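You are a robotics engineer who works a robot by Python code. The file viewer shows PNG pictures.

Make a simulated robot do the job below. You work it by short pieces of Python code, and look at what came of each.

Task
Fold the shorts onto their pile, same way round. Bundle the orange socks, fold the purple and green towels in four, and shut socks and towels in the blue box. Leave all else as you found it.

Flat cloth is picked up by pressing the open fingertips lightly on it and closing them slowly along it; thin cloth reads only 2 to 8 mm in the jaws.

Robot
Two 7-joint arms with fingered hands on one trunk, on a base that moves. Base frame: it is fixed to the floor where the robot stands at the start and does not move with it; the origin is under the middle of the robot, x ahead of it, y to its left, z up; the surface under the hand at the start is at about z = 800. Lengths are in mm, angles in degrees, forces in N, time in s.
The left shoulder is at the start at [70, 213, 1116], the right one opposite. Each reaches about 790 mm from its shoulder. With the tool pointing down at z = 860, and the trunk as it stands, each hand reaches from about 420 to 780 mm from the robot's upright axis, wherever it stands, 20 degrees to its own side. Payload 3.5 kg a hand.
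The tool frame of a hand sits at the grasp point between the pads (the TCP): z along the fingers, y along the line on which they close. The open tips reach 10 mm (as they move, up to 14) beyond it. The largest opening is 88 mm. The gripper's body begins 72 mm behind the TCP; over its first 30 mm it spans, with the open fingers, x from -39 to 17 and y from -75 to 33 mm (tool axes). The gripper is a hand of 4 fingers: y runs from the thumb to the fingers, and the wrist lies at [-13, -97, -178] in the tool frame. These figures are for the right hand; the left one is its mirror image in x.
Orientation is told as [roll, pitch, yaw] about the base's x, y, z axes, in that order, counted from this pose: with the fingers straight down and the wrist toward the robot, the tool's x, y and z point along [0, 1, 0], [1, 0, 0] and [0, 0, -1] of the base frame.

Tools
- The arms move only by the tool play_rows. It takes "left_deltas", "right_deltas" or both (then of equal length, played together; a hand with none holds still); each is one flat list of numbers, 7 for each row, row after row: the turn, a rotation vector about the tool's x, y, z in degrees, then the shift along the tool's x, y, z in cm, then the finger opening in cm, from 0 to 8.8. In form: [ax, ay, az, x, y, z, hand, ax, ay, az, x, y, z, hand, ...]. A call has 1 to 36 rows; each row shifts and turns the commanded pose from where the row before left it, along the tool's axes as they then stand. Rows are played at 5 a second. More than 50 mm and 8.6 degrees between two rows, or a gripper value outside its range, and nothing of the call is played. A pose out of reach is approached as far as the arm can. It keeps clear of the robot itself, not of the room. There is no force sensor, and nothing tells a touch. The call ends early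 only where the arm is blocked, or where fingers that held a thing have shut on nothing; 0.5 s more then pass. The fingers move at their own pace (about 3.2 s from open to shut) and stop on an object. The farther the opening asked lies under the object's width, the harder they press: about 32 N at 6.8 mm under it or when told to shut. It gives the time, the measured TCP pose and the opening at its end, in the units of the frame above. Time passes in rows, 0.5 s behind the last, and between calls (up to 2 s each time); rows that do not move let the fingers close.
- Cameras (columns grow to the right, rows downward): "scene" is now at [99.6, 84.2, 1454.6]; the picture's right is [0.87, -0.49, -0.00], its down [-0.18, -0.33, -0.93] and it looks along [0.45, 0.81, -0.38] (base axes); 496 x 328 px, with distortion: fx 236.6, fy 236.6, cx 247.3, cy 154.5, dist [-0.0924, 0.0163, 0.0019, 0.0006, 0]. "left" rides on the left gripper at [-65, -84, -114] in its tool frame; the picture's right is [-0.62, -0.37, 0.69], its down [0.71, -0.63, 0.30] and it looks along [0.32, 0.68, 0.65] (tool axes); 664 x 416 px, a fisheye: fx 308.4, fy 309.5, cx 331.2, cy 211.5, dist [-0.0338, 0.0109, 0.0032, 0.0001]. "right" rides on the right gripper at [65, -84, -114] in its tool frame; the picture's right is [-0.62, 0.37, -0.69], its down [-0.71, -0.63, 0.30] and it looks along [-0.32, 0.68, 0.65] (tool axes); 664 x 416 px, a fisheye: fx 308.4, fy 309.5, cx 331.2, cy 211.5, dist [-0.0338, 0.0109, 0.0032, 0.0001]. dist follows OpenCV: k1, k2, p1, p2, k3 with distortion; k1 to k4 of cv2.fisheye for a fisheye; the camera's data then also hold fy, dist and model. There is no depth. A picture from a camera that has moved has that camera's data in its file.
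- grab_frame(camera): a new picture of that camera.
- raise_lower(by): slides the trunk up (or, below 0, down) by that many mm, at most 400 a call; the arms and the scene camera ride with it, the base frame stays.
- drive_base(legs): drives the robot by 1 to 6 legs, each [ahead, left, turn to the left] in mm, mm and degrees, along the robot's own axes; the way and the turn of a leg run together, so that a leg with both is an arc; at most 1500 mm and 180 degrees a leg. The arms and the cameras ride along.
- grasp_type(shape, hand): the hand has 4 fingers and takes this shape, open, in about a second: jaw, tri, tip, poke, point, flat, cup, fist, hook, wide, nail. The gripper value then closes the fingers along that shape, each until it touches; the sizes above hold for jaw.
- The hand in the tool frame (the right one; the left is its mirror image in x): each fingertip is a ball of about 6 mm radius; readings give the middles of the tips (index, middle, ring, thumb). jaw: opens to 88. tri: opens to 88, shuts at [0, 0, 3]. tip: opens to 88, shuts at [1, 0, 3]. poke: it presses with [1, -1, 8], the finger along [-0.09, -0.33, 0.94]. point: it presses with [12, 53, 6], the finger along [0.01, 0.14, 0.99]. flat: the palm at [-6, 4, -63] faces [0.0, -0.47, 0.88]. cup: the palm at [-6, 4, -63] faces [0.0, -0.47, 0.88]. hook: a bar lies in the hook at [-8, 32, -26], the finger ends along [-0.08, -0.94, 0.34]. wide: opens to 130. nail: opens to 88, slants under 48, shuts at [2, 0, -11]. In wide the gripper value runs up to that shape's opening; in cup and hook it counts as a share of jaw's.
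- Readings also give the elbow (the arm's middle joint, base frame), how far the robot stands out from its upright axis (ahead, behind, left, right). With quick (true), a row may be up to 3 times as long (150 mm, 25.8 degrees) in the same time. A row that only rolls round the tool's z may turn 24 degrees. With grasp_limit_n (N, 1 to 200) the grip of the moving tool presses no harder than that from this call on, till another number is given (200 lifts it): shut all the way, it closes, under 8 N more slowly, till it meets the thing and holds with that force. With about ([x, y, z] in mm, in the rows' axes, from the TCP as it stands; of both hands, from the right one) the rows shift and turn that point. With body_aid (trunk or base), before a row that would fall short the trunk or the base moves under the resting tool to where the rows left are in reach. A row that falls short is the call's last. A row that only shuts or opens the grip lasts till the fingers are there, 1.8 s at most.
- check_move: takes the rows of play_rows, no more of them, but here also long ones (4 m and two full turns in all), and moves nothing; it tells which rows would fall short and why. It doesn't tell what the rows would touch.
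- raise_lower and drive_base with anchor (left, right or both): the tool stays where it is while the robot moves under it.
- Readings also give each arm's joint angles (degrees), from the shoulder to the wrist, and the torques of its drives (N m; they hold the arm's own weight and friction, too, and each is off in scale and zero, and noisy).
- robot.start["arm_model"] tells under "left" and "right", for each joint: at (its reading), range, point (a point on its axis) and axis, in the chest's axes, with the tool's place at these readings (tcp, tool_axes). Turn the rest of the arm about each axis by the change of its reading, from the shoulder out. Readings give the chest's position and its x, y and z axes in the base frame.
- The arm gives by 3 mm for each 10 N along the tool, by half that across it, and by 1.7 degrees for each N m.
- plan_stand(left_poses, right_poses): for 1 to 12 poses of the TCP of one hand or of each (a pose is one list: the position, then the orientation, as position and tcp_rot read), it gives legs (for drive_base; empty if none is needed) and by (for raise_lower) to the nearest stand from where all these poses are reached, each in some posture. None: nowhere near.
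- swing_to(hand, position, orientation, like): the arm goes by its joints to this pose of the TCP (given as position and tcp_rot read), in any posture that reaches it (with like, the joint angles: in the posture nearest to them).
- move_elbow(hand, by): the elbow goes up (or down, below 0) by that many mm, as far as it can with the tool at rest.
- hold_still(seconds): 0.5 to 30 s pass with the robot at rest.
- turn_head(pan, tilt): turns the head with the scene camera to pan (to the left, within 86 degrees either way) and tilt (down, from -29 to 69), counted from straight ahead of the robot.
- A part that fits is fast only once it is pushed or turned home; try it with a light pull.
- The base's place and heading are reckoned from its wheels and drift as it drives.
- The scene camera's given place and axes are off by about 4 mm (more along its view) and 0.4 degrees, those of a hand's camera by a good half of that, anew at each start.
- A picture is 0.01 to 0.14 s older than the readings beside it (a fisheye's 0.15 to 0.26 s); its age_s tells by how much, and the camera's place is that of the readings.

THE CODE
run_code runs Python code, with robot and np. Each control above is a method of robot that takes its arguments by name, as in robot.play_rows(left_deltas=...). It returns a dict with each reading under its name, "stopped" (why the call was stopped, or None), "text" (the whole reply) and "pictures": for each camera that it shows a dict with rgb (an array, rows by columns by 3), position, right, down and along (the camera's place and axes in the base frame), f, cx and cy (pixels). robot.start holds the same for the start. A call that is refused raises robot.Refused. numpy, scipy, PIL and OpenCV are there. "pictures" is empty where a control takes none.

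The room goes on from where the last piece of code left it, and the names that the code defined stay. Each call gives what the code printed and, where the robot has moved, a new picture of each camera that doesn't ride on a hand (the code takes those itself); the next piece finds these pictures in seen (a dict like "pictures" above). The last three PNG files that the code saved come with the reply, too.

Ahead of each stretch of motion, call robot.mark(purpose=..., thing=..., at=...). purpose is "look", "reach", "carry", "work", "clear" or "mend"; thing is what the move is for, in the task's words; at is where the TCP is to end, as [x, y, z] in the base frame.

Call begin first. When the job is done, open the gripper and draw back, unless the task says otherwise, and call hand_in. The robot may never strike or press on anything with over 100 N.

Request:
begin()

```text
The code runs in /workdir/runs/start0.
time: 0.0
left_position: [388.9, 411.4, 1053.3]
left_tcp_rot: [0.4, 0.1, 0.1]
left_grip_width: 87.7
left_shape: jaw
left_fingertips: [[-5.2, 49.3, 2.8], [9.0, 50.4, 3.1], [22.8, 49.8, 0.7], [0.1, -50.6, 1.1]]
left_joint angles: [151.2, -5.9, -73.7, 122.2, -65.4, -13.1, -25.9]
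left_joint torques: [9.75, -3.33, -3.75, -2.49, -0.57, 0.51, 0.0]
left_elbow: [220.0, 210.0, 1372.0]
right_position: [532.8, 71.8, 1154.2]
right_tcp_rot: [-0.4, 0.2, 0.3]
right_grip_width: 87.7
right_shape: jaw
right_fingertips: [[5.4, 49.6, 2.8], [-10.0, 50.1, 3.4], [-24.3, 49.8, -0.4], [-0.1, -50.0, 1.1]]
right_joint angles: [147.4, -14.5, 56.4, 63.4, 62.9, -34.5, -10.1]
right_joint torques: [12.24, 4.5, 2.09, -5.62, -0.24, 0.28, 0.09]
right_elbow: [234.0, -116.1, 1343.2]
trunk travel left (down, up): [-679.0, 161.0]
robot x, y, heading: [-0.3, 0.6, -0.1]
stands out: [600.0, 260.0, 470.0, 280.0]
chest position: [3.0, 1.7, 1115.8]
chest axes: [[1.0, 0.0, -0.0026], [0.0, 1.0, -0.0015], [0.0026, 0.0015, 1.0]]
head pan, tilt: [60.8, 22.0]
at 0 s; pictures: scene
```

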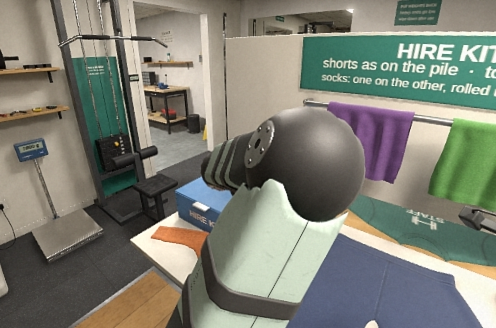

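```python
print({k:(v if k not in('pictures',) else list(v.keys())) for k,v in robot.start.items()})
from PIL import Image
import cv2
def save(p,name,scale=1):
    im=Image.fromarray(p['rgb'].astype(np.uint8))
    if scale!=1: im=im.resize((int(im.width*scale),int(im.height*scale)),Image.LANCZOS)
    im.save(name)
for c in ['left','right']:
    r=robot.grab_frame(camera=c)
    p=r['pictures'][c]
    print({k:v for k,v in p.items() if k!='rgb'})
    save(p,c+'.png',1.6)
```

```text
{'stopped': None, 'text': 'time: 0.0\nleft_position: [388.9, 411.4, 1053.3]\nleft_tcp_rot: [0.4, 0.1, 0.1]\nleft_grip_width: 87.7\nleft_shape: jaw\nleft_fingertips: [[-5.2, 49.3, 2.8], [9.0, 50.4, 3.1], [22.8, 49.8, 0.7], [0.1, -50.6, 1.1]]\nleft_joint angles: [151.2, -5.9, -73.7, 122.2, -65.4, -13.1, -25.9]\nleft_joint torques: [9.75, -3.33, -3.75, -2.49, -0.57, 0.51, 0.0]\nleft_elbow: [220.0, 210.0, 1372.0]\nright_position: [532.8, 71.8, 1154.2]\nright_tcp_rot: [-0.4, 0.2, 0.3]\nright_grip_width: 87.7\nright_shape: jaw\nright_fingertips: [[5.4, 49.6, 2.8], [-10.0, 50.1, 3.4], [-24.3, 49.8, -0.4], [-0.1, -50.0, 1.1]]\nright_joint angles: [147.4, -14.5, 56.4, 63.4, 62.9, -34.5, -10.1]\nright_joint torques: [12.24, 4.5, 2.09, -5.62, -0.24, 0.28, 0.09]\nright_elbow: [234.0, -116.1, 1343.2]\ntrunk travel left (down, up): [-679.0, 161.0]\nrobot x, y, heading: [-0.3, 0.6, -0.1]\nstands out: [600.0, 260.0, 470.0, 280.0]\nchest position: [3.0, 1.7, 1115.8]\nchest axes: [[1.0, 0.0, -0.0026], [0.0, 1.0, -0.0015], [0.0026, 0.0015, 1.0]]\nhead pan, tilt: [60.8, 22.0]', 'time': 0.0, 'left_position': [388.9, 411.4, 1053.3], 'left_tcp_rot': [0.4, 0.1, 0.1], 'left_grip_width': 87.7, 'left_shape': 'jaw', 'left_fingertips': [[-5.2, 49.3, 2.8], [9.0, 50.4, 3.1], [22.8, 49.8, 0.7], [0.1, -50.6, 1.1]], 'left_joint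 angles': [151.2, -5.9, -73.7, 122.2, -65.4, -13.1, -25.9], 'left_joint torques': [9.75, -3.33, -3.75, -2.49, -0.57, 0.51, 0.0], 'left_elbow': [220.0, 210.0, 1372.0], 'right_position': [532.8, 71.8, 1154.2], 'right_tcp_rot': [-0.4, 0.2, 0.3], 'right_grip_width': 87.7, 'right_shape': 'jaw', 'right_fingertips': [[5.4, 49.6, 2.8], [-10.0, 50.1, 3.4], [-24.3, 49.8, -0.4], [-0.1, -50.0, 1.1]], 'right_joint angles': [147.4, -14.5, 56.4, 63.4, 62.9, -34.5, -10.1], 'right_joint torques': [12.24, 4.5, 2.09, -5.62, -0.24, 0.28, 0.09], 'right_elbow': [234.0, -116.1, 1343.2], 'trunk travel left (down, up)': [-679.0, 161.0], 'robot x, y, heading': [-0.3, 0.6, -0.1], 'stands out': [600.0, 260.0, 470.0, 280.0], 'chest position': [3.0, 1.7, 1115.8], 'chest axes': [[1.0, 0.0, -0.0026], [0.0, 1.0, -0.0015], [0.0026, 0.0015, 1.0]], 'head pan, tilt': [60.8, 22.0], 'pictures': ['scene', 'right', 'left'], 'arm_model': {'left': {'at': [151.16, -5.92, -73.66, 122.16, -65.38, -13.08, -25.89], 'range': [[-66.0, 170.0], [-23.0, 147.0], [-147.0, 147.0], [2.0, 144.0], [-84.0, 84.0], [-115.0, 115.0], [-172.0, 172.0]], 'point': [[67.1, 143.8, 0.5], [67.1, 211.2, 0.6], [109.4, 202.0, 77.9], [216.5, 208.0, 256.7], [231.6, 411.6, 165.7], [285.9, 419.2, 118.5], [319.1, 419.7, 74.7]], 'axis': [[0.0, -1.0, -0.0015], [-0.8772, -0.0007, 0.4801], [-0.4775, 0.1045, -0.8724], [-0.8279, 0.2791, 0.4866], [0.5609, 0.4197, 0.7136], [0.3494, -0.9014, 0.2555], [-0.6042, -0.0084, 0.7968]], 'slides': [False, False, False, False, False, False, False], 'tcp': [383.3, 408.4, -59.1], 'tool_axes': [[-0.0017, 1.0, 0.0092], [1.0, 0.0017, 0.003], [0.003, 0.0092, -1.0]]}, 'right': {'at': [147.4, -14.49, 56.43, 63.4, 62.87, -34.49, -10.08], 'range': [[-66.0, 170.0], [-23.0, 147.0], [-147.0, 147.0], [2.0, 144.0], [-84.0, 84.0], [-115.0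, 115.0], [-172.0, 172.0]], 'point': [[67.1, -147.0, 0.1], [67.1, -214.5, 0.0], [113.1, -192.5, 72.4], [230.6, -117.7, 227.6], [361.3, 63.0, 242.5], [429.5, 56.0, 219.4], [462.7, 56.0, 175.6]], 'axis': [[0.0, -1.0, -0.0015], [0.8439, 0.0008, -0.5365], [0.5194, 0.249, 0.8174], [-0.7774, 0.5349, 0.3311], [-0.3056, 0.1389, -0.942], [-0.1348, -0.9856, -0.1016], [0.6039, -0.0005, -0.7971]], 'slides': [False, False, False, False, False, False, False], 'tcp': [526.7, 68.4, 41.8], 'tool_axes': [[-0.0048, 1.0, -0.0042], [1.0, 0.0048, 0.0026], [0.0026, -0.0042, -1.0]]}}}
{'position': array([ 305.2,  345.9, 1166.2]), 'right': array([-0.3701, -0.6152, -0.696 ]), 'down': array([-0.6309,  0.7165, -0.2977]), 'along': array([ 0.6819,  0.3289, -0.6534]), 'f': 308.4, 'cx': 331.2, 'cy': 211.5, 'fy': 309.5, 'dist': array([-0.0338,  0.0109,  0.0032,  0.0001]), 'model': 'fisheye', 'age_s': 0.234}
{'position': array([ 449.5,  137.6, 1267. ]), 'right': array([ 0.3725, -0.6142,  0.6957]), 'down': array([-0.6287, -0.7184, -0.2977]), 'along': array([ 0.6827, -0.3265, -0.6537]), 'f': 308.4, 'cx': 331.2, 'cy': 211.5, 'fy': 309.5, 'dist': array([-0.0338,  0.0109,  0.0032,  0.0001]), 'model': 'fisheye', 'age_s': 0.247}
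at 0 s; pictures: left.png, right.png
```

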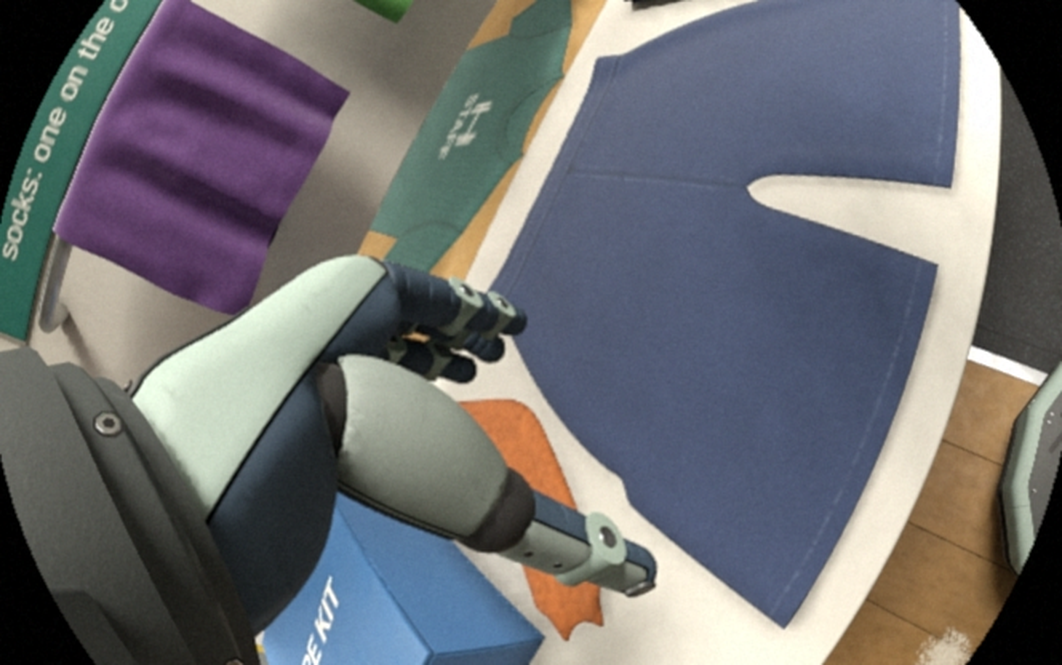

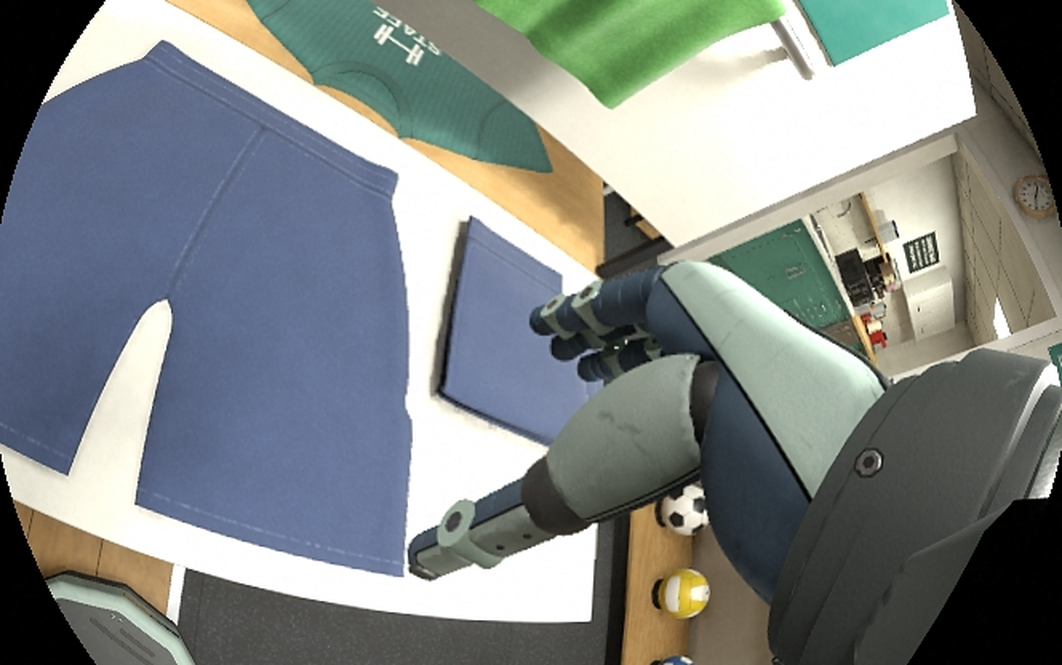

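```python
robot.mark(purpose="look", thing="table and sign", at=[389,411,1053])
V={}
r=robot.turn_head(pan=10,tilt=15)
print(r['text'][-400:], r['pictures'].keys())
p=robot.grab_frame(camera='scene')['pictures']['scene']; V['a']=p; save(p,'a.png',2.2)
print({k:v for k,v in p.items() if k!='rgb'})
```

```text
.3, 63.2, 62.9, -34.6, -10.2]
right_joint torques: [12.3, 4.83, 2.46, -5.29, -0.19, 0.29, 0.08]
right_elbow: [233.9, -115.1, 1342.2]
trunk travel left (down, up): [-679.0, 161.0]
robot x, y, heading: [-0.3, 0.6, -0.1]
stands out: [600.0, 260.0, 470.0, 280.0]
chest position: [3.1, 1.6, 1115.8]
chest axes: [[1.0, 0.0, -0.0027], [0.0, 1.0, -0.0015], [0.0027, 0.0015, 1.0]]
head pan, tilt: [10.0, 14.9] dict_keys([])
{'position': array([ 147. ,   18.6, 1466.2]), 'right': array([ 0.174 , -0.9847,  0.001 ]), 'down': array([-0.2564, -0.0462, -0.9655]), 'along': array([ 0.9508,  0.1678, -0.2605]), 'f': 236.6, 'cx': 247.3, 'cy': 154.5, 'fy': 236.6, 'dist': array([-0.0924,  0.0163,  0.0019,  0.0006,  0.    ]), 'model': 'radial', 'age_s': 0.046}
at 2 s; pictures: scene, a.png
```

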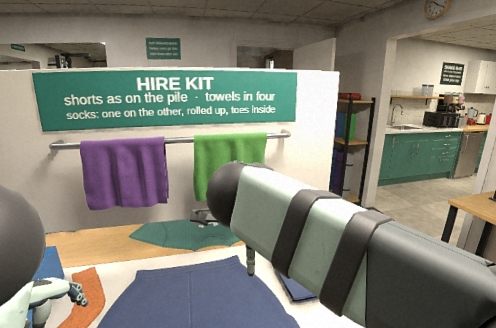

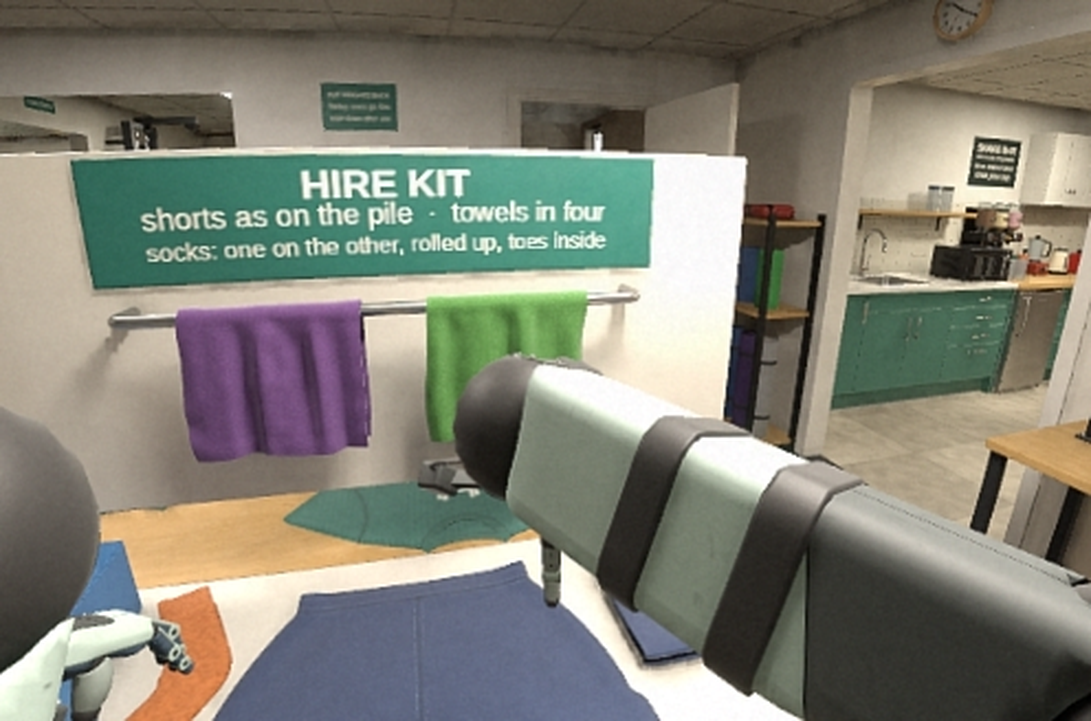

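```python
from scipy.spatial.transform import Rotation as Rot
def proj(p,P):
    P=np.atleast_2d(np.asarray(P,float)); d=P-np.array(p['position'])
    X=d@np.array(p['right']);Y=d@np.array(p['down']);Z=d@np.array(p['along'])
    k=np.array(p['dist']); fx=p['f']; fy=p.get('fy',fx)
    if p.get('model')=='fisheye':
        r=np.hypot(X,Y); th=np.arctan2(r,Z)
        thd=th*(1+k[0]*th**2+k[1]*th**4+k[2]*th**6+k[3]*th**8)
        s=thd/np.maximum(r,1e-9)
        u=fx*X*s+p['cx']; v=fy*Y*s+p['cy']; ok=th<1.25
    else:
        Zs=np.where(Z>1e-6,Z,1e-6); x=X/Zs;y=Y/Zs;r2=x*x+y*y
        rad=1+k[0]*r2+k[1]*r2**2+k[4]*r2**3
        xd=x*rad+2*k[2]*x*y+k[3]*(r2+2*x*x); yd=y*rad+k[2]*(r2+2*y*y)+2*k[3]*x*y
        u=fx*xd+p['cx'];v=fy*yd+p['cy']; ok=(Z>0)&(r2<2.6)
    return np.stack([np.where(ok,u,-1e4),np.where(ok,v,-1e4)],1)
def ray(p,u,v):
    K=np.array([[p['f'],0,p['cx']],[0,p.get('fy',p['f']),p['cy']],[0,0,1.]])
    pt=np.array([[[u,v]]],float)
    if p.get('model')=='fisheye':
        k=np.array(p['dist']); a=(u-p['cx'])/K[0,0]; b=(v-p['cy'])/K[1,1]; thd=np.hypot(a,b); th=thd
        for i in range(30): th=thd/(1+k[0]*th**2+k[1]*th**4+k[2]*th**6+k[3]*th**8)
        s=np.sin(th)/max(thd,1e-9); c=np.array([a*s,b*s,np.cos(th)])
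    else:
        n=cv2.undistortPointsIter(pt,K,np.array(p['dist'],float),None,None,(cv2.TERM_CRITERIA_COUNT|cv2.TERM_CRITERIA_EPS,100,1e-9))[0,0]; c=np.array([n[0],n[1],1.])
    d=c[0]*np.array(p['right'])+c[1]*np.array(p['down'])+c[2]*np.array(p['along'])
    return np.array(p['position'],float),d/np.linalg.norm(d)
def hit(p,u,v,z=800,ax=2):
    o,d=ray(p,u,v); return o+d*(z-o[ax])/d[ax]
def tri(obs):
    A=np.zeros((3,3));b=np.zeros(3); R=[]
    for p,u,v in obs:
        o,d=ray(p,u,v);M=np.eye(3)-np.outer(d,d);A+=M;b+=M@o;R.append((o,M))
    X=np.linalg.solve(A,b); return X.round(1),[round(float(np.linalg.norm(M@(X-o))),1) for o,M in R]
def ortho(p,name=None,xr=(200,1000),yr=(-500,900),z=800,s=0.8,grid=100,marks=()):
    W=int((yr[1]-yr[0])*s);H=int((xr[1]-xr[0])*s)
    ys=yr[1]-(np.arange(W)+.5)/s; xs=xr[1]-(np.arange(H)+.5)/s
    Y,X=np.meshgrid(ys,xs); P=np.stack([X.ravel(),Y.ravel(),np.full(X.size,z)],1)
    uv=proj(p,P).astype(np.float32)
    im=cv2.remap(p['rgb'].astype(np.uint8),uv[:,0].reshape(H,W),uv[:,1].reshape(H,W),cv2.INTER_CUBIC)
    if grid:
        ov=im.copy()
        for x in range(int(np.ceil(xr[0]/grid)*grid),int(xr[1])+1,grid):
            r=int((xr[1]-x)*s); cv2.line(ov,(0,r),(W,r),(255,255,0),1)
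        for y in range(int(np.ceil(yr[0]/grid)*grid),int(yr[1])+1,grid):
            c=int((yr[1]-y)*s); cv2.line(ov,(c,0),(c,H),(255,255,0),1)
        im=cv2.addWeighted(ov,.35,im,.65,0)
        for x in range(int(np.ceil(xr[0]/grid)*grid),int(xr[1])+1,grid):
            r=int((xr[1]-x)*s); cv2.putText(im,str(x),(2,r-2),0,.42,(255,0,0),1,cv2.LINE_AA)
        for y in range(int(np.ceil(yr[0]/grid)*grid),int(yr[1])+1,grid):
            c=int((yr[1]-y)*s); cv2.putText(im,str(y),(c+2,12),0,.42,(255,0,0),1,cv2.LINE_AA)
    for m in marks:
        cv2.circle(im,(int((yr[1]-m[1])*s),int((xr[1]-m[0])*s)),4,(255,0,255),1)
    if name: Image.fromarray(im).save(name)
    return im
def grab(c): return robot.grab_frame(camera=c)['pictures'][c]
V['l0']=grab('left');V['r0']=grab('right')
r=robot.turn_head(pan=12,tilt=52)
V['b']=grab('scene'); save(V['b'],'a.png',2.2)
ortho(V['l0'],'b.png'); ortho(V['r0'],'c.png')
```

```text
at 3 s; pictures: scene, a.png, b.png, c.png
```

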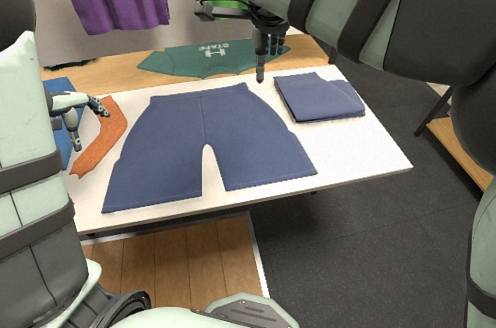

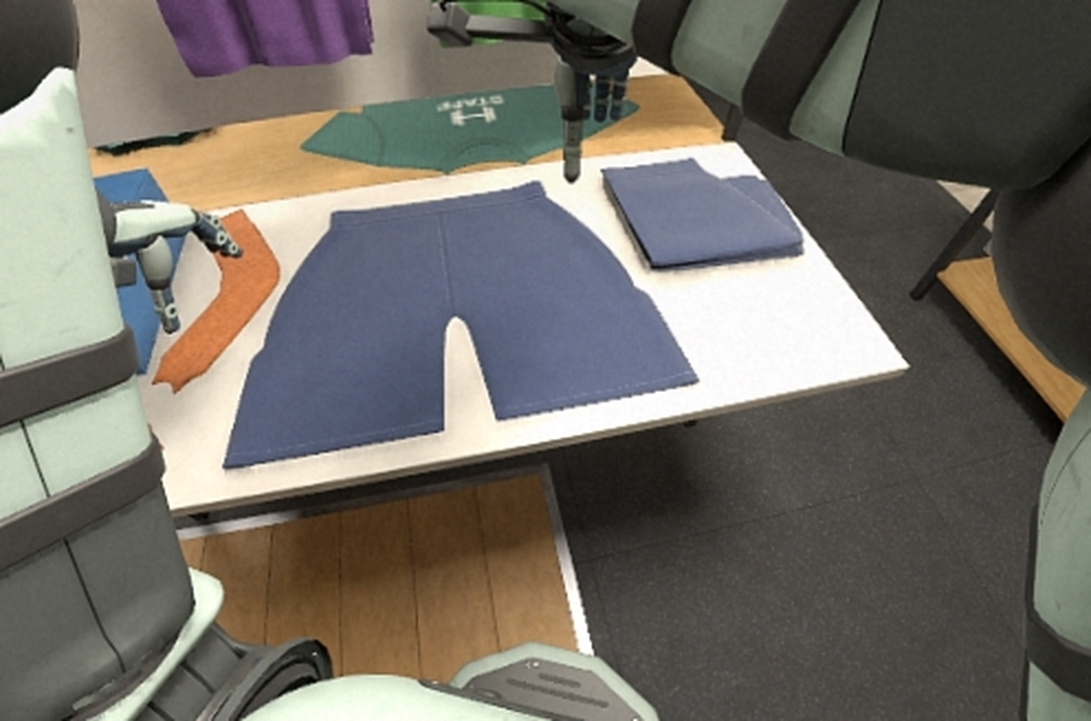

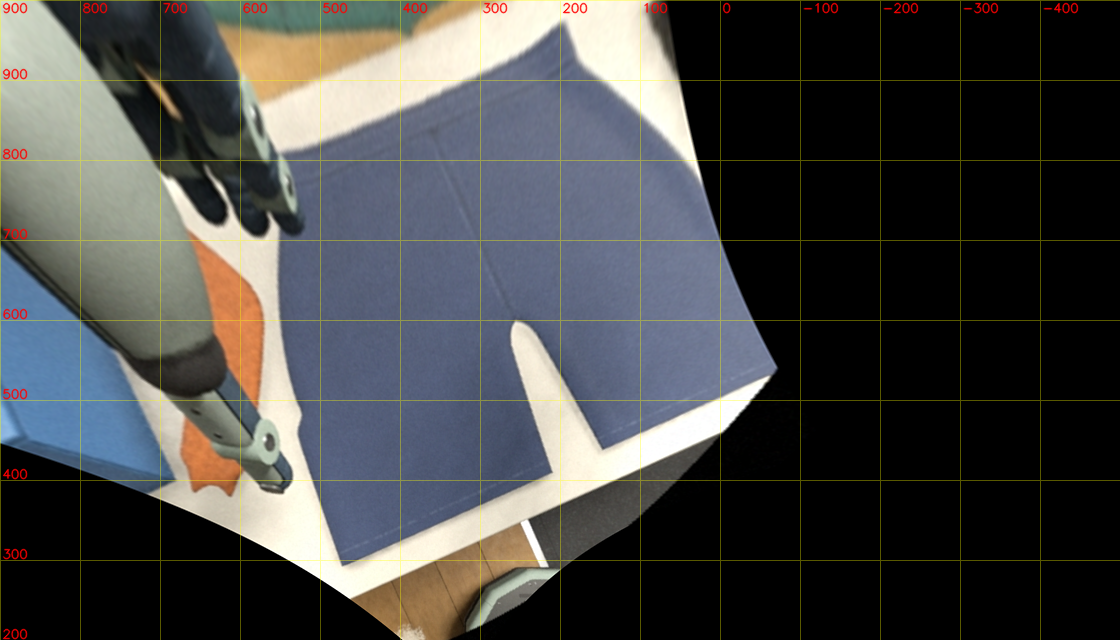

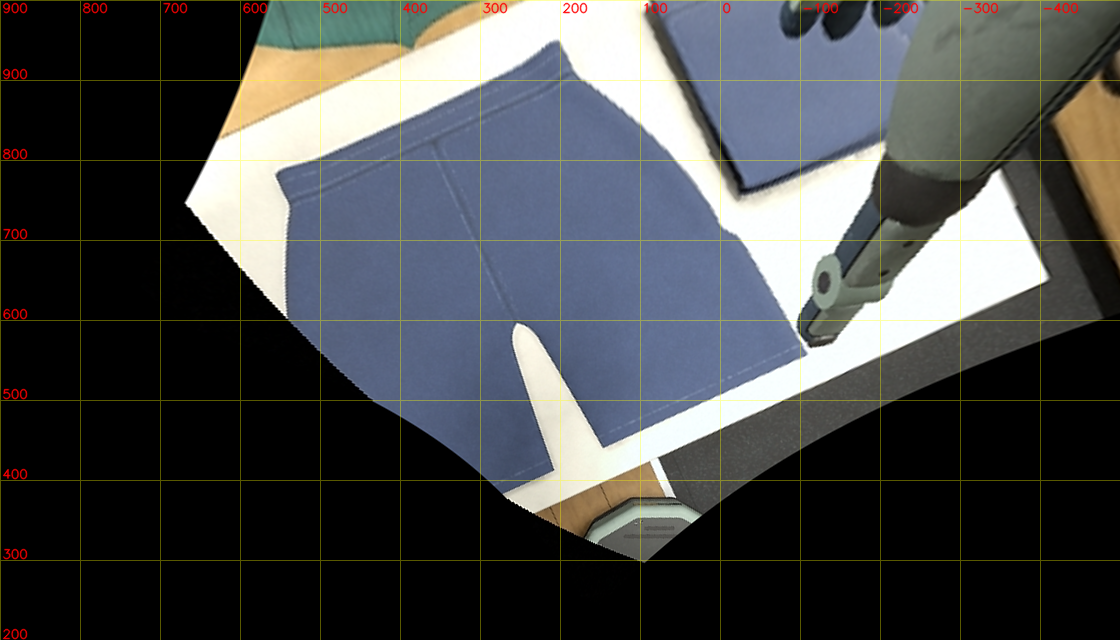

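```python
def crop(p,name,box,scale=5,grid=0):
    im=Image.fromarray(p['rgb'].astype(np.uint8)).crop(box); im=im.resize((int(im.width*scale),int(im.height*scale)),Image.BICUBIC)
    a=np.array(im)
    if grid:
        for u in range(int(np.ceil(box[0]/grid)*grid),box[2],grid):
            c=int((u+.5-box[0])*scale); cv2.line(a,(c,0),(c,8),(255,255,0),1); cv2.putText(a,str(u),(c+2,20),0,.4,(255,255,0),1,cv2.LINE_AA)
        for v in range(int(np.ceil(box[1]/grid)*grid),box[3],grid):
            c=int((v+.5-box[1])*scale); cv2.line(a,(0,c),(8,c),(255,255,0),1); cv2.putText(a,str(v),(10,c+4),0,.4,(255,255,0),1,cv2.LINE_AA)
    Image.fromarray(a).save(name)
f=lambda u,v,s:((u+.5)/s-.5,(v+.5)/s-.5)
for nm,l,r_,b in [('crotch',(747,188),(165,298),(457,316)),('hemL in',(937,264),(68,474),(443,430)),('hemR in',(951,187),(136,503),(496,420))]:
    print(nm,tri([(V['l0'],*f(*l,1.6)),(V['r0'],*f(*r_,1.6)),(V['b'],*f(*b,2.2))]))
print(tri([(V['r0'],*f(592,621,1.6)),(V['b'],*f(909,366,2.2))]))
print(tri([(V['l0'],*f(782,628,1.6)),(V['b'],*f(223,467,2.2))]))
print(tri([(V['r0'],*f(403,576,1.6)),(V['b'],*f(698,381,2.2))]))
print(tri([(V['r0'],*f(398,175,1.6)),(V['b'],*f(540,181,2.2)),(V['l0'],*f(596,58,1.6))]))
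ortho(V['b'],'a.png',xr=(100,1300),yr=(-500,1000),s=0.7)
crop(V['b'],'b.png',(260,60,380,135),8)
crop(V['r0'],'c.png',(260,120,390,290),5)
```

```text
crotch (array([596.6, 255.3, 805.8]), [3.4, 3.0, 5.6])
hemL in (array([412.2, 210.2, 804.3]), [3.1, 3.7, 3.6])
hemR in (array([440.1, 147.4, 805.2]), [3.7, 2.6, 3.1])
(array([ 657.9, -426.7,  793.8]), [3.5, 3.5])
(array([295.6, 465.4, 818.7]), [1.5, 1.5])
(array([ 557.5, -107.5,  806.6]), [2.1, 2.1])
(array([938.3, 201.5, 818.7]), [7.8, 7.1, 3.4])
at 3 s; pictures: a.png, b.png, c.png
```

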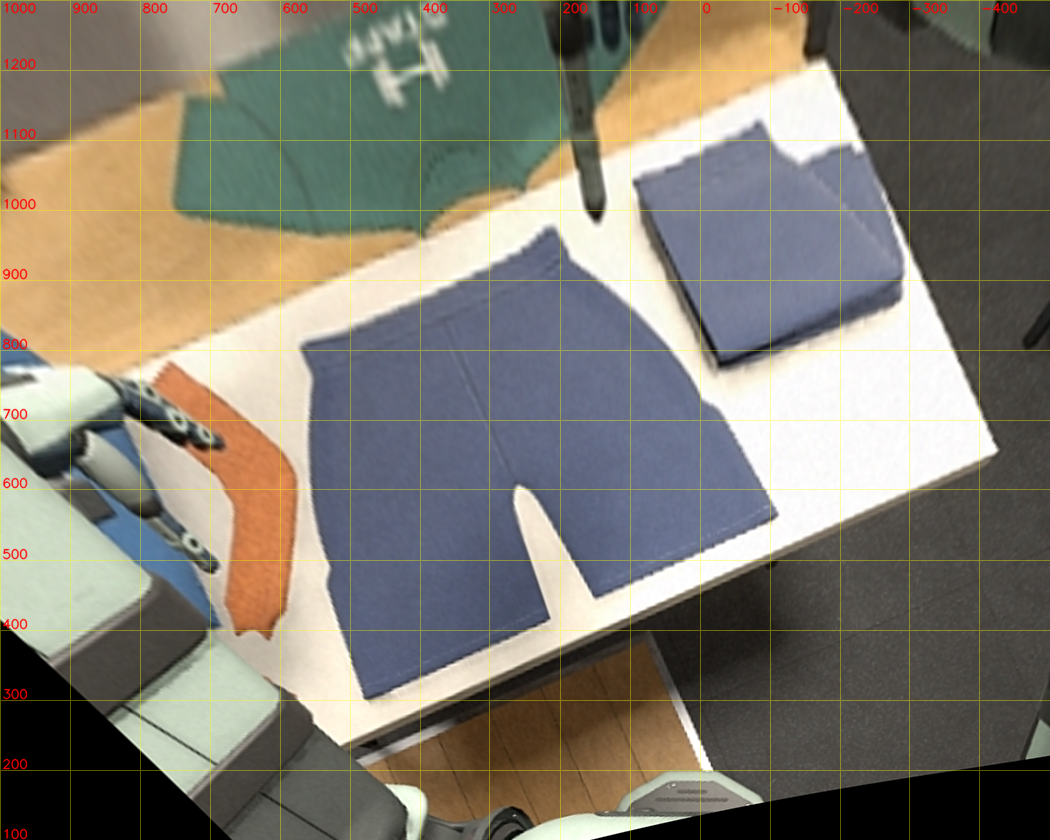

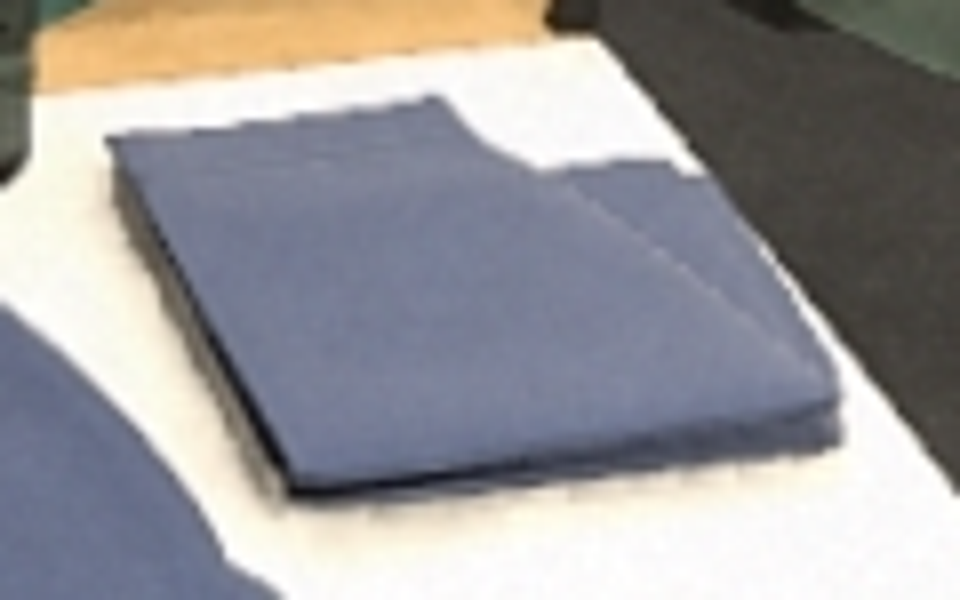

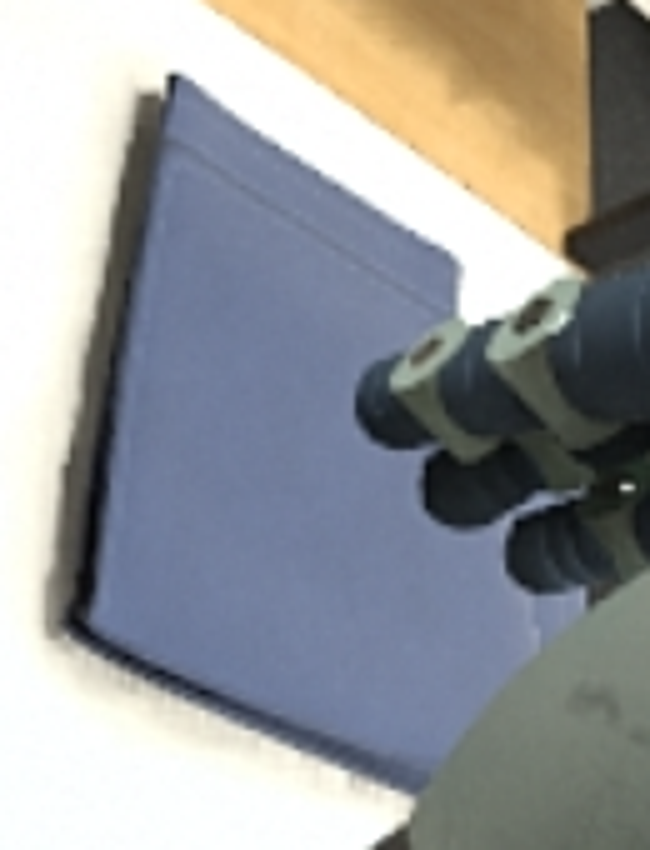

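```python
V['s0']=robot.start['pictures']['scene']
TH=np.radians(24.3)
def toT(P):
    P=np.asarray(P,float); c,s=np.cos(TH),np.sin(TH)
    return np.stack([P[...,0]*c+P[...,1]*s,-P[...,0]*s+P[...,1]*c,P[...,2]],-1)
def toB(P):
    P=np.asarray(P,float); c,s=np.cos(TH),np.sin(TH)
    return np.stack([P[...,0]*c-P[...,1]*s,P[...,0]*s+P[...,1]*c,P[...,2]],-1)
def camT(p):
    q=dict(p)
    for k in('position','right','down','along'): q[k]=toT(p[k])
    return q
np.set_printoptions(suppress=True,precision=1)
for nm,obs in [('purple top left',[(V['a'],*f(177,311,2.2)),(V['l0'],*f(55,233,1.6))]),
 ('purple bot left',[(V['a'],*f(198,461,2.2)),(V['l0'],*f(236,315,1.6))]),
 ('purple bot right',[(V['a'],*f(366,446,2.2)),(V['l0'],*f(349,92,1.6))]),
 ('green bot left',[(V['a'],*f(432,442,2.2)),(V['l0'],*f(400,22,1.6))]),
 ('rail right',[(V['a'],*f(634,294,2.2)),(V['r0'],*f(810,72,1.6))]),
 ('green top right',[(V['a'],*f(586,293,2.2)),(V['r0'],*f(783,13,1.6))]),
 ('shirt sleeve',[(V['b'],*f(640,102,2.2)),(V['r0'],*f(552,171,1.6))]),
 ('pile nl',[(V['b'],260+298/8,60+480/8),(V['r0'],260+90/5,120+620/5)]),
 ('pile fl',[(V['b'],260+108/8,60+137/8),(V['r0'],260+175/5,120+75/5)]),
 ('pile fr',[(V['b'],260+440/8,60+97/8),(V['r0'],260+462/5,120+262/5)]),
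 ]:
    X,e=tri(obs); print(nm,toT(X),e)
r=robot.turn_head(pan=50,tilt=48)
V['c']=grab('scene'); save(V['c'],'a.png',2.2)
crop(V['s0'],'b.png',(110,150,270,300),6)
```

```text
purple top left [ 944.9  292.  1321.8] [2.1, 2.1]
purple bot left [ 921.5  295.1 1098.4] [1.0, 1.0]
purple bot right [ 930.2   45.9 1089.9] [3.3, 3.3]
green bot left [ 938.6  -57.5 1081.4] [3.2, 3.2]
rail right [ 993.1 -429.8 1300.9] [5.1, 5.1]
green top right [ 987.3 -337.5 1307.6] [5.5, 5.5]
shirt sleeve [1156.6 -472.   833. ] [13.3, 13.3]
pile nl [ 674.6 -334.1  827.3] [3.8, 3.8]
pile fl [ 915.1 -315.2  844.9] [5.4, 5.4]
pile fr [ 939.7 -513.7  827.4] [5.4, 5.4]
at 4 s; pictures: scene, a.png, b.png
```

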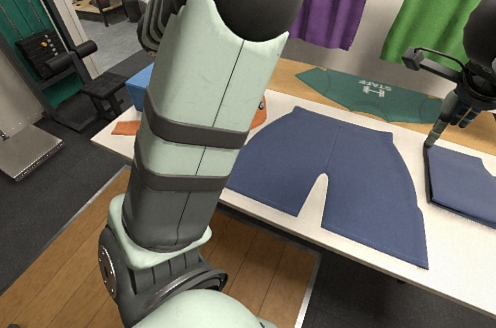

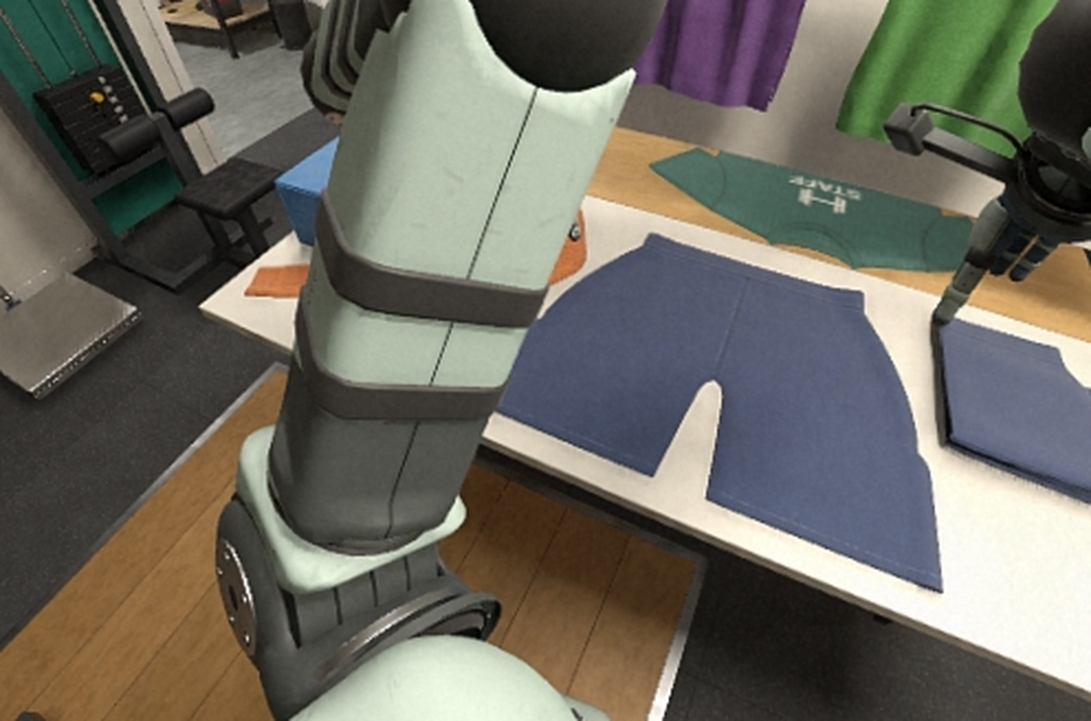

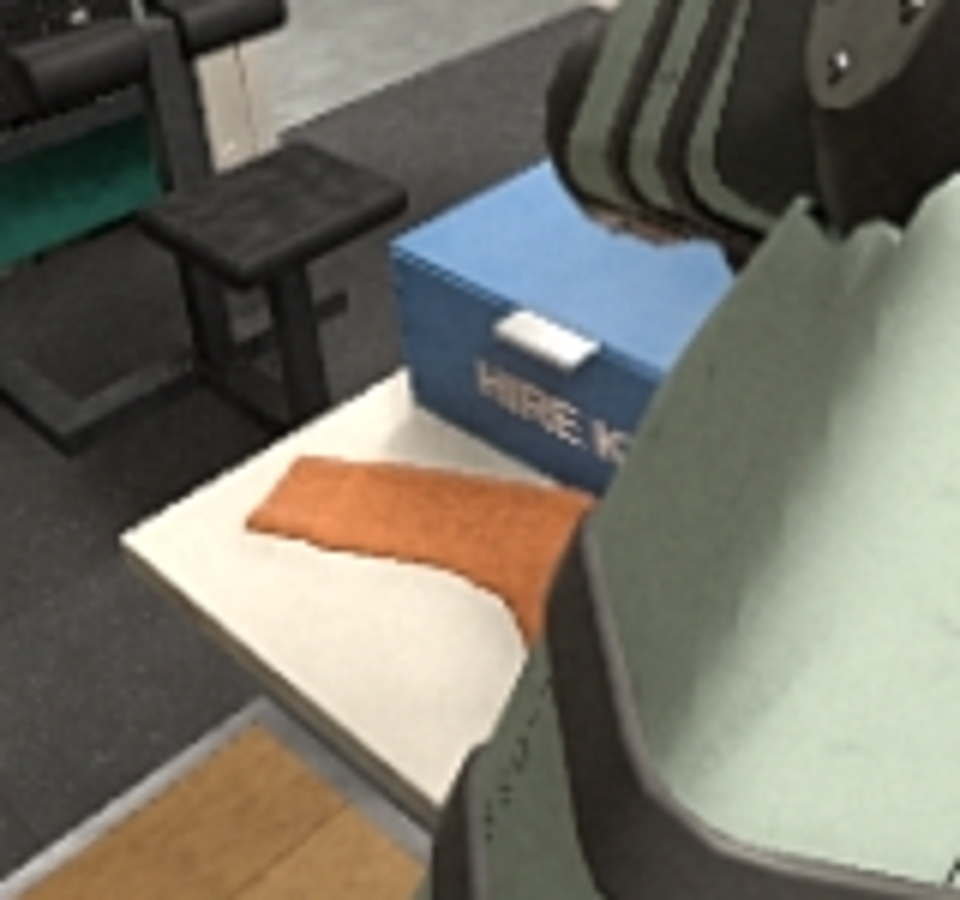

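```python
AM=robot.start['arm_model']
def rodr(a,t):
    K=np.array([[0,-a[2],a[1]],[a[2],0,-a[0]],[-a[1],a[0],0]]); return np.eye(3)+np.sin(t)*K+(1-np.cos(t))*K@K
for h in AM:
    m=AM[h]; m['A']=np.array(m['axis']); m['A']/=np.linalg.norm(m['A'],axis=1)[:,None]; m['P']=np.array(m['point'])
    U,S,Vt=np.linalg.svd(np.array(m['tool_axes']).T); m['R']=U@Vt
def fk(h,q,full=False):
    m=AM[h]; R=np.eye(3); t=np.zeros(3); pts=[];axs=[]
    for i in range(7):
        pts.append(R@m['P'][i]+t); axs.append(R@m['A'][i])
        Ri=rodr(m['A'][i],np.radians(q[i]-m['at'][i])); t=t+R@(m['P'][i]-Ri@m['P'][i]); R=R@Ri
    p=R@np.array(m['tcp'])+t; Rt=R@m['R']
    return (p,Rt,np.array(pts),np.array(axs)) if full else (p,Rt)
for q in [[0,0,0,0,0,0,0],[0,0,0,90,0,0,0]]:
    p,R,pts,axs=fk('right',q,True); print(p,'\n',R.round(2).tolist(),'\n',pts,'\n',axs.round(2).tolist())
X,e=tri([(V['b'],*f(541,643,2.2)),(V['r0'],*f(60,571,1.6))]);print(X,e)
for z in (0,200,300,400,800): print(z,hit(V['b'],*f(560,645,2.2),z),toT(hit(V['b'],*f(690,424,2.2),z)),toT(hit(V['b'],*f(200,520,2.2),z)))
for nm,u,v in [('tbl near left',110+120/6,150+538/6),('sock cuff1',110+248/6,150+527/6),('sock cuff2',110+298/6,150+457/6),('box bot FL',110+413/6,150+402/6)]:
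    print(nm,toT(hit(V['s0'],u,v,802)))
o=hit(V['s0'],110+413/6,150+402/6,802)
for z in (900,920,940,960,980): print(z,toT(hit(V['s0'],110+392/6,150+245/6,z)),toT(hit(V['l0'],*f(432,657,1.6),z)),toT(hit(V['b'],*f(148,169,2.2),z)))
print(toT(hit(V['l0'],*f(545,636,1.6),802)))
```

```text
[  39.6 -200.7 -789.4] 
 [[-0.0, 0.8, -0.6], [1.0, 0.0, 0.0], [0.0, -0.6, -0.8]] 
 [[  67.1 -147.     0.1]
 [  67.1 -214.5   -0. ]
 [  67.3 -214.4  -88.6]
 [  39.  -214.1 -295.2]
 [  68.5 -213.7 -516.7]
 [  68.7 -213.7 -589.1]
 [  68.9 -213.6 -644. ]] 
 [[0.0, -1.0, -0.0], [-1.0, -0.0, -0.0], [0.0, 0.0, -1.0], [0.0, 1.0, 0.0], [-1.0, -0.0, -0.0], [0.0, -1.0, -0.0], [0.0, 0.0, -1.0]]
[-455.3 -201.4 -295.7] 
 [[0.0, -0.6, -0.8], [1.0, 0.0, -0.0], [0.0, -0.8, 0.6]] 
 [[  67.1 -147.     0.1]
 [  67.1 -214.5   -0. ]
 [  67.3 -214.4  -88.6]
 [  39.  -214.1 -295.2]
 [-182.6 -214.  -324.6]
 [-254.9 -214.1 -324.9]
 [-309.9 -214.1 -325. ]] 
 [[0.0, -1.0, -0.0], [-1.0, -0.0, -0.0], [0.0, 0.0, -1.0], [0.0, 1.0, 0.0], [-0.0, -0.0, 1.0], [-0.0, -1.0, -0.0], [-1.0, -0.0, -0.0]]
[250.2 116.2 406.4] [67.9, 67.9]
0 [298.2  15.3   0. ] [ 778.6 -637.2    0. ] [774.2 813.9  -0. ]
200 [274.   15.7 200. ] [ 685.7 -551.9  200. ] [681.9 693.2 200. ]
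300 [261.9  15.9 300. ] [ 639.2 -509.3  300. ] [635.7 632.8 300. ]
400 [249.8  16.  400. ] [ 592.7 -466.7  400. ] [589.5 572.5 400. ]
800 [201.4  16.7 800. ] [ 406.8 -296.1  800. ] [404.9 331.1 800. ]
tbl near left [421.7 834.6 802. ]
sock cuff1 [481.7 776.4 802. ]
sock cuff2 [545.7 811.5 802. ]
box bot FL [637.2 797.2 802. ]
900 [675.2 851.5 900. ] [673.2 495.7 900. ] [1050.4  500.7  900. ]
920 [655.4 822.1 920. ] [654.3 472.7 920. ] [1014.   479.6  920. ]
940 [635.6 792.7 940. ] [635.3 449.8 940. ] [977.6 458.5 940. ]
960 [615.8 763.2 960. ] [616.4 426.8 960. ] [941.2 437.4 960. ]
980 [595.9 733.8 980. ] [597.5 403.9 980. ] [904.8 416.3 980. ]
[643.3 452.7 802. ]
at 4 s; pictures: none, as the robot has not moved
```

```python
print(tri([(V['b'],*f(560,683,2.2)),(V['r0'],*f(112,632,1.6))]))
crop(V['r0'],'a.png',(10,330,160,416),6); crop(V['b'],'b.png',(150,270,330,328),6)
from scipy.optimize import least_squares
R0=np.array([[0,1,0],[1,0,0],[0,0,-1.]]).T
def rpy2R(rpy): return Rot.from_euler('xyz',rpy,degrees=True).as_matrix()@R0
def R2rpy(R): return Rot.from_matrix(R@R0.T).as_euler('xyz',degrees=True)
def ik(h,p,R,q0,margin=3,it=60):
    lim=np.array(AM[h]['range']); lo=lim[:,0]+margin; hi=lim[:,1]-margin; q=np.clip(np.array(q0,float),lo,hi)
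    for k in range(it):
        pp,RR,pts,axs=fk(h,q,True)
        e=np.r_[p-pp,200*Rot.from_matrix(R@RR.T).as_rotvec()]
        if np.linalg.norm(e)<0.3: break
        J=np.vstack([np.cross(axs,pp-pts).T,200*axs.T]); free=np.ones(7,bool)
        for _ in range(3):
            Jf=J*free; dq=np.degrees(Jf.T@np.linalg.solve(Jf@Jf.T+100*np.eye(6),e))
            bad=((q+dq<lo)&(q<=lo+1e-6))|((q+dq>hi)&(q>=hi-1e-6))
            if not (bad&free).any(): break
            free&=~bad
        m=np.abs(dq).max(); dq*=min(1,15/max(m,1e-9)); q=np.clip(q+dq,lo,hi)
    pp,RR=fk(h,q); return q,np.linalg.norm(np.r_[p-pp,200*Rot.from_matrix(R@RR.T).as_rotvec()])
q0=AM['right']['at']
for zc in (1000,1116,1220):
  for yaw in (0,45,90):
    print('chest',zc,'yaw',yaw)
    for y in (-450,-200,0,200):
        s=''
        for x in range(200,851,50):
            q,e=ik('right',np.array([x,y,812-zc]),rpy2R([0,0,yaw]),[110,10,20,90,20,-20,0]); s+='#' if e<1 else '.'
        print('  ',y,s)
```

```text
(array([197.6,  26.6, 241.4]), [24.4, 24.4])
chest 1000 yaw 0
   -450 ###########...
   -200 .....#######..
   0 ...########...
   200 ..............
chest 1000 yaw 45
   -450 #########.....
   -200 ....#######...
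   0 ...########...
   200 ..######......
chest 1000 yaw 90
   -450 #######.......
   -200 ..#######.....
   0 ..#######.....
   200 #######.......
chest 1116 yaw 0
   -450 ##########....
   -200 ....#######...
   0 ...#######....
   200 .....#........
chest 1116 yaw 45
   -450 #########.....
   -200 ...########...
   0 ..########....
   200 ..######......
chest 1116 yaw 90
   -450 #######.......
   -200 ..#######.....
   0 .########.....
   200 #######.......
chest 1220 yaw 0
   -450 ##########....
   -200 ..#########...
   0 ...#######....
   200 ######........
chest 1220 yaw 45
   -450 ########......
   -200 ##########....
   0 ##########....
   200 #######.......
chest 1220 yaw 90
   -450 ######........
   -200 ########......
   0 ########......
   200 ######........
at 4 s; pictures: a.png, b.png
```

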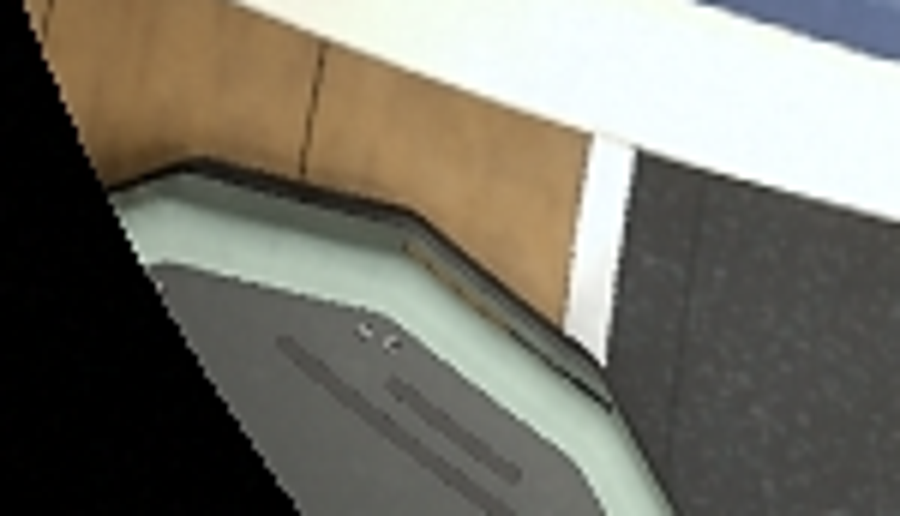

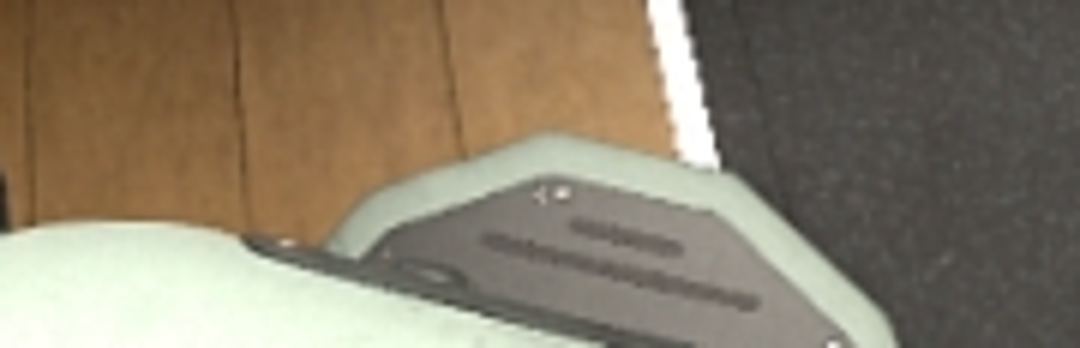

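```python
def Rz(a): return Rot.from_euler('z',a,degrees=True).as_matrix()
def Rx(a): return Rot.from_euler('x',a,degrees=True).as_matrix()
def Ry(a): return Rot.from_euler('y',a,degrees=True).as_matrix()
def ori(h,yaw,lean=0,pitch=0):
    # lean>0: index finger lower; pitch>0: fingers point toward +y tool (forward), wrist sinks
    s=1 if h=='right' else -1
    return Rz(yaw)@R0@Rx(-pitch)@Ry(-s*lean)
print(ori('right',0,20,0)[:,0],ori('left',0,20,0)[:,0],ori('right',0,0,20)[:,2])
for q in ([0,0,0,2,0,0,0],[90,0,0,2,0,0,0],[90,0,0,60,0,0,0]): print(fk('right',q)[0])
seeds={'right':[[110,10,20,90,20,-20,0],[100,50,-20,90,-20,0,30],[147,-14,56,63,63,-34,-10],[60,40,-60,90,0,0,60]]}
seeds['left']=[[a[0],a[1],-a[2],a[3],-a[4],a[5],-a[6]] for a in seeds['right']]
qq=np.array([110,30,20,90,20,-20,15]); print(fk('right',qq)[0]); 
import itertools
for sg in itertools.product([1,-1],repeat=5):
    ql=qq*np.array([1,sg[0],sg[1],1,sg[2],sg[3],sg[4]])
    pl,Rl=fk('left',ql); pr,Rr=fk('right',qq)
    if np.linalg.norm(pl*[1,-1,1]-pr)<15: print(sg,pl)
```

```text
[ 0.   0.9 -0.3] [0.  0.9 0.3] [ 0.3  0.  -0.9]
[  22.3 -200.7 -789.1]
[ 856.2 -201.8  -44.8]
[ 609.9 -201.2 -455.8]
[ 472.9 -238.4 -370.2]
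(1, 1, 1, 1, 1) [ 472.9  236.3 -369.5]
at 4 s; pictures: none, as the robot has not moved
```

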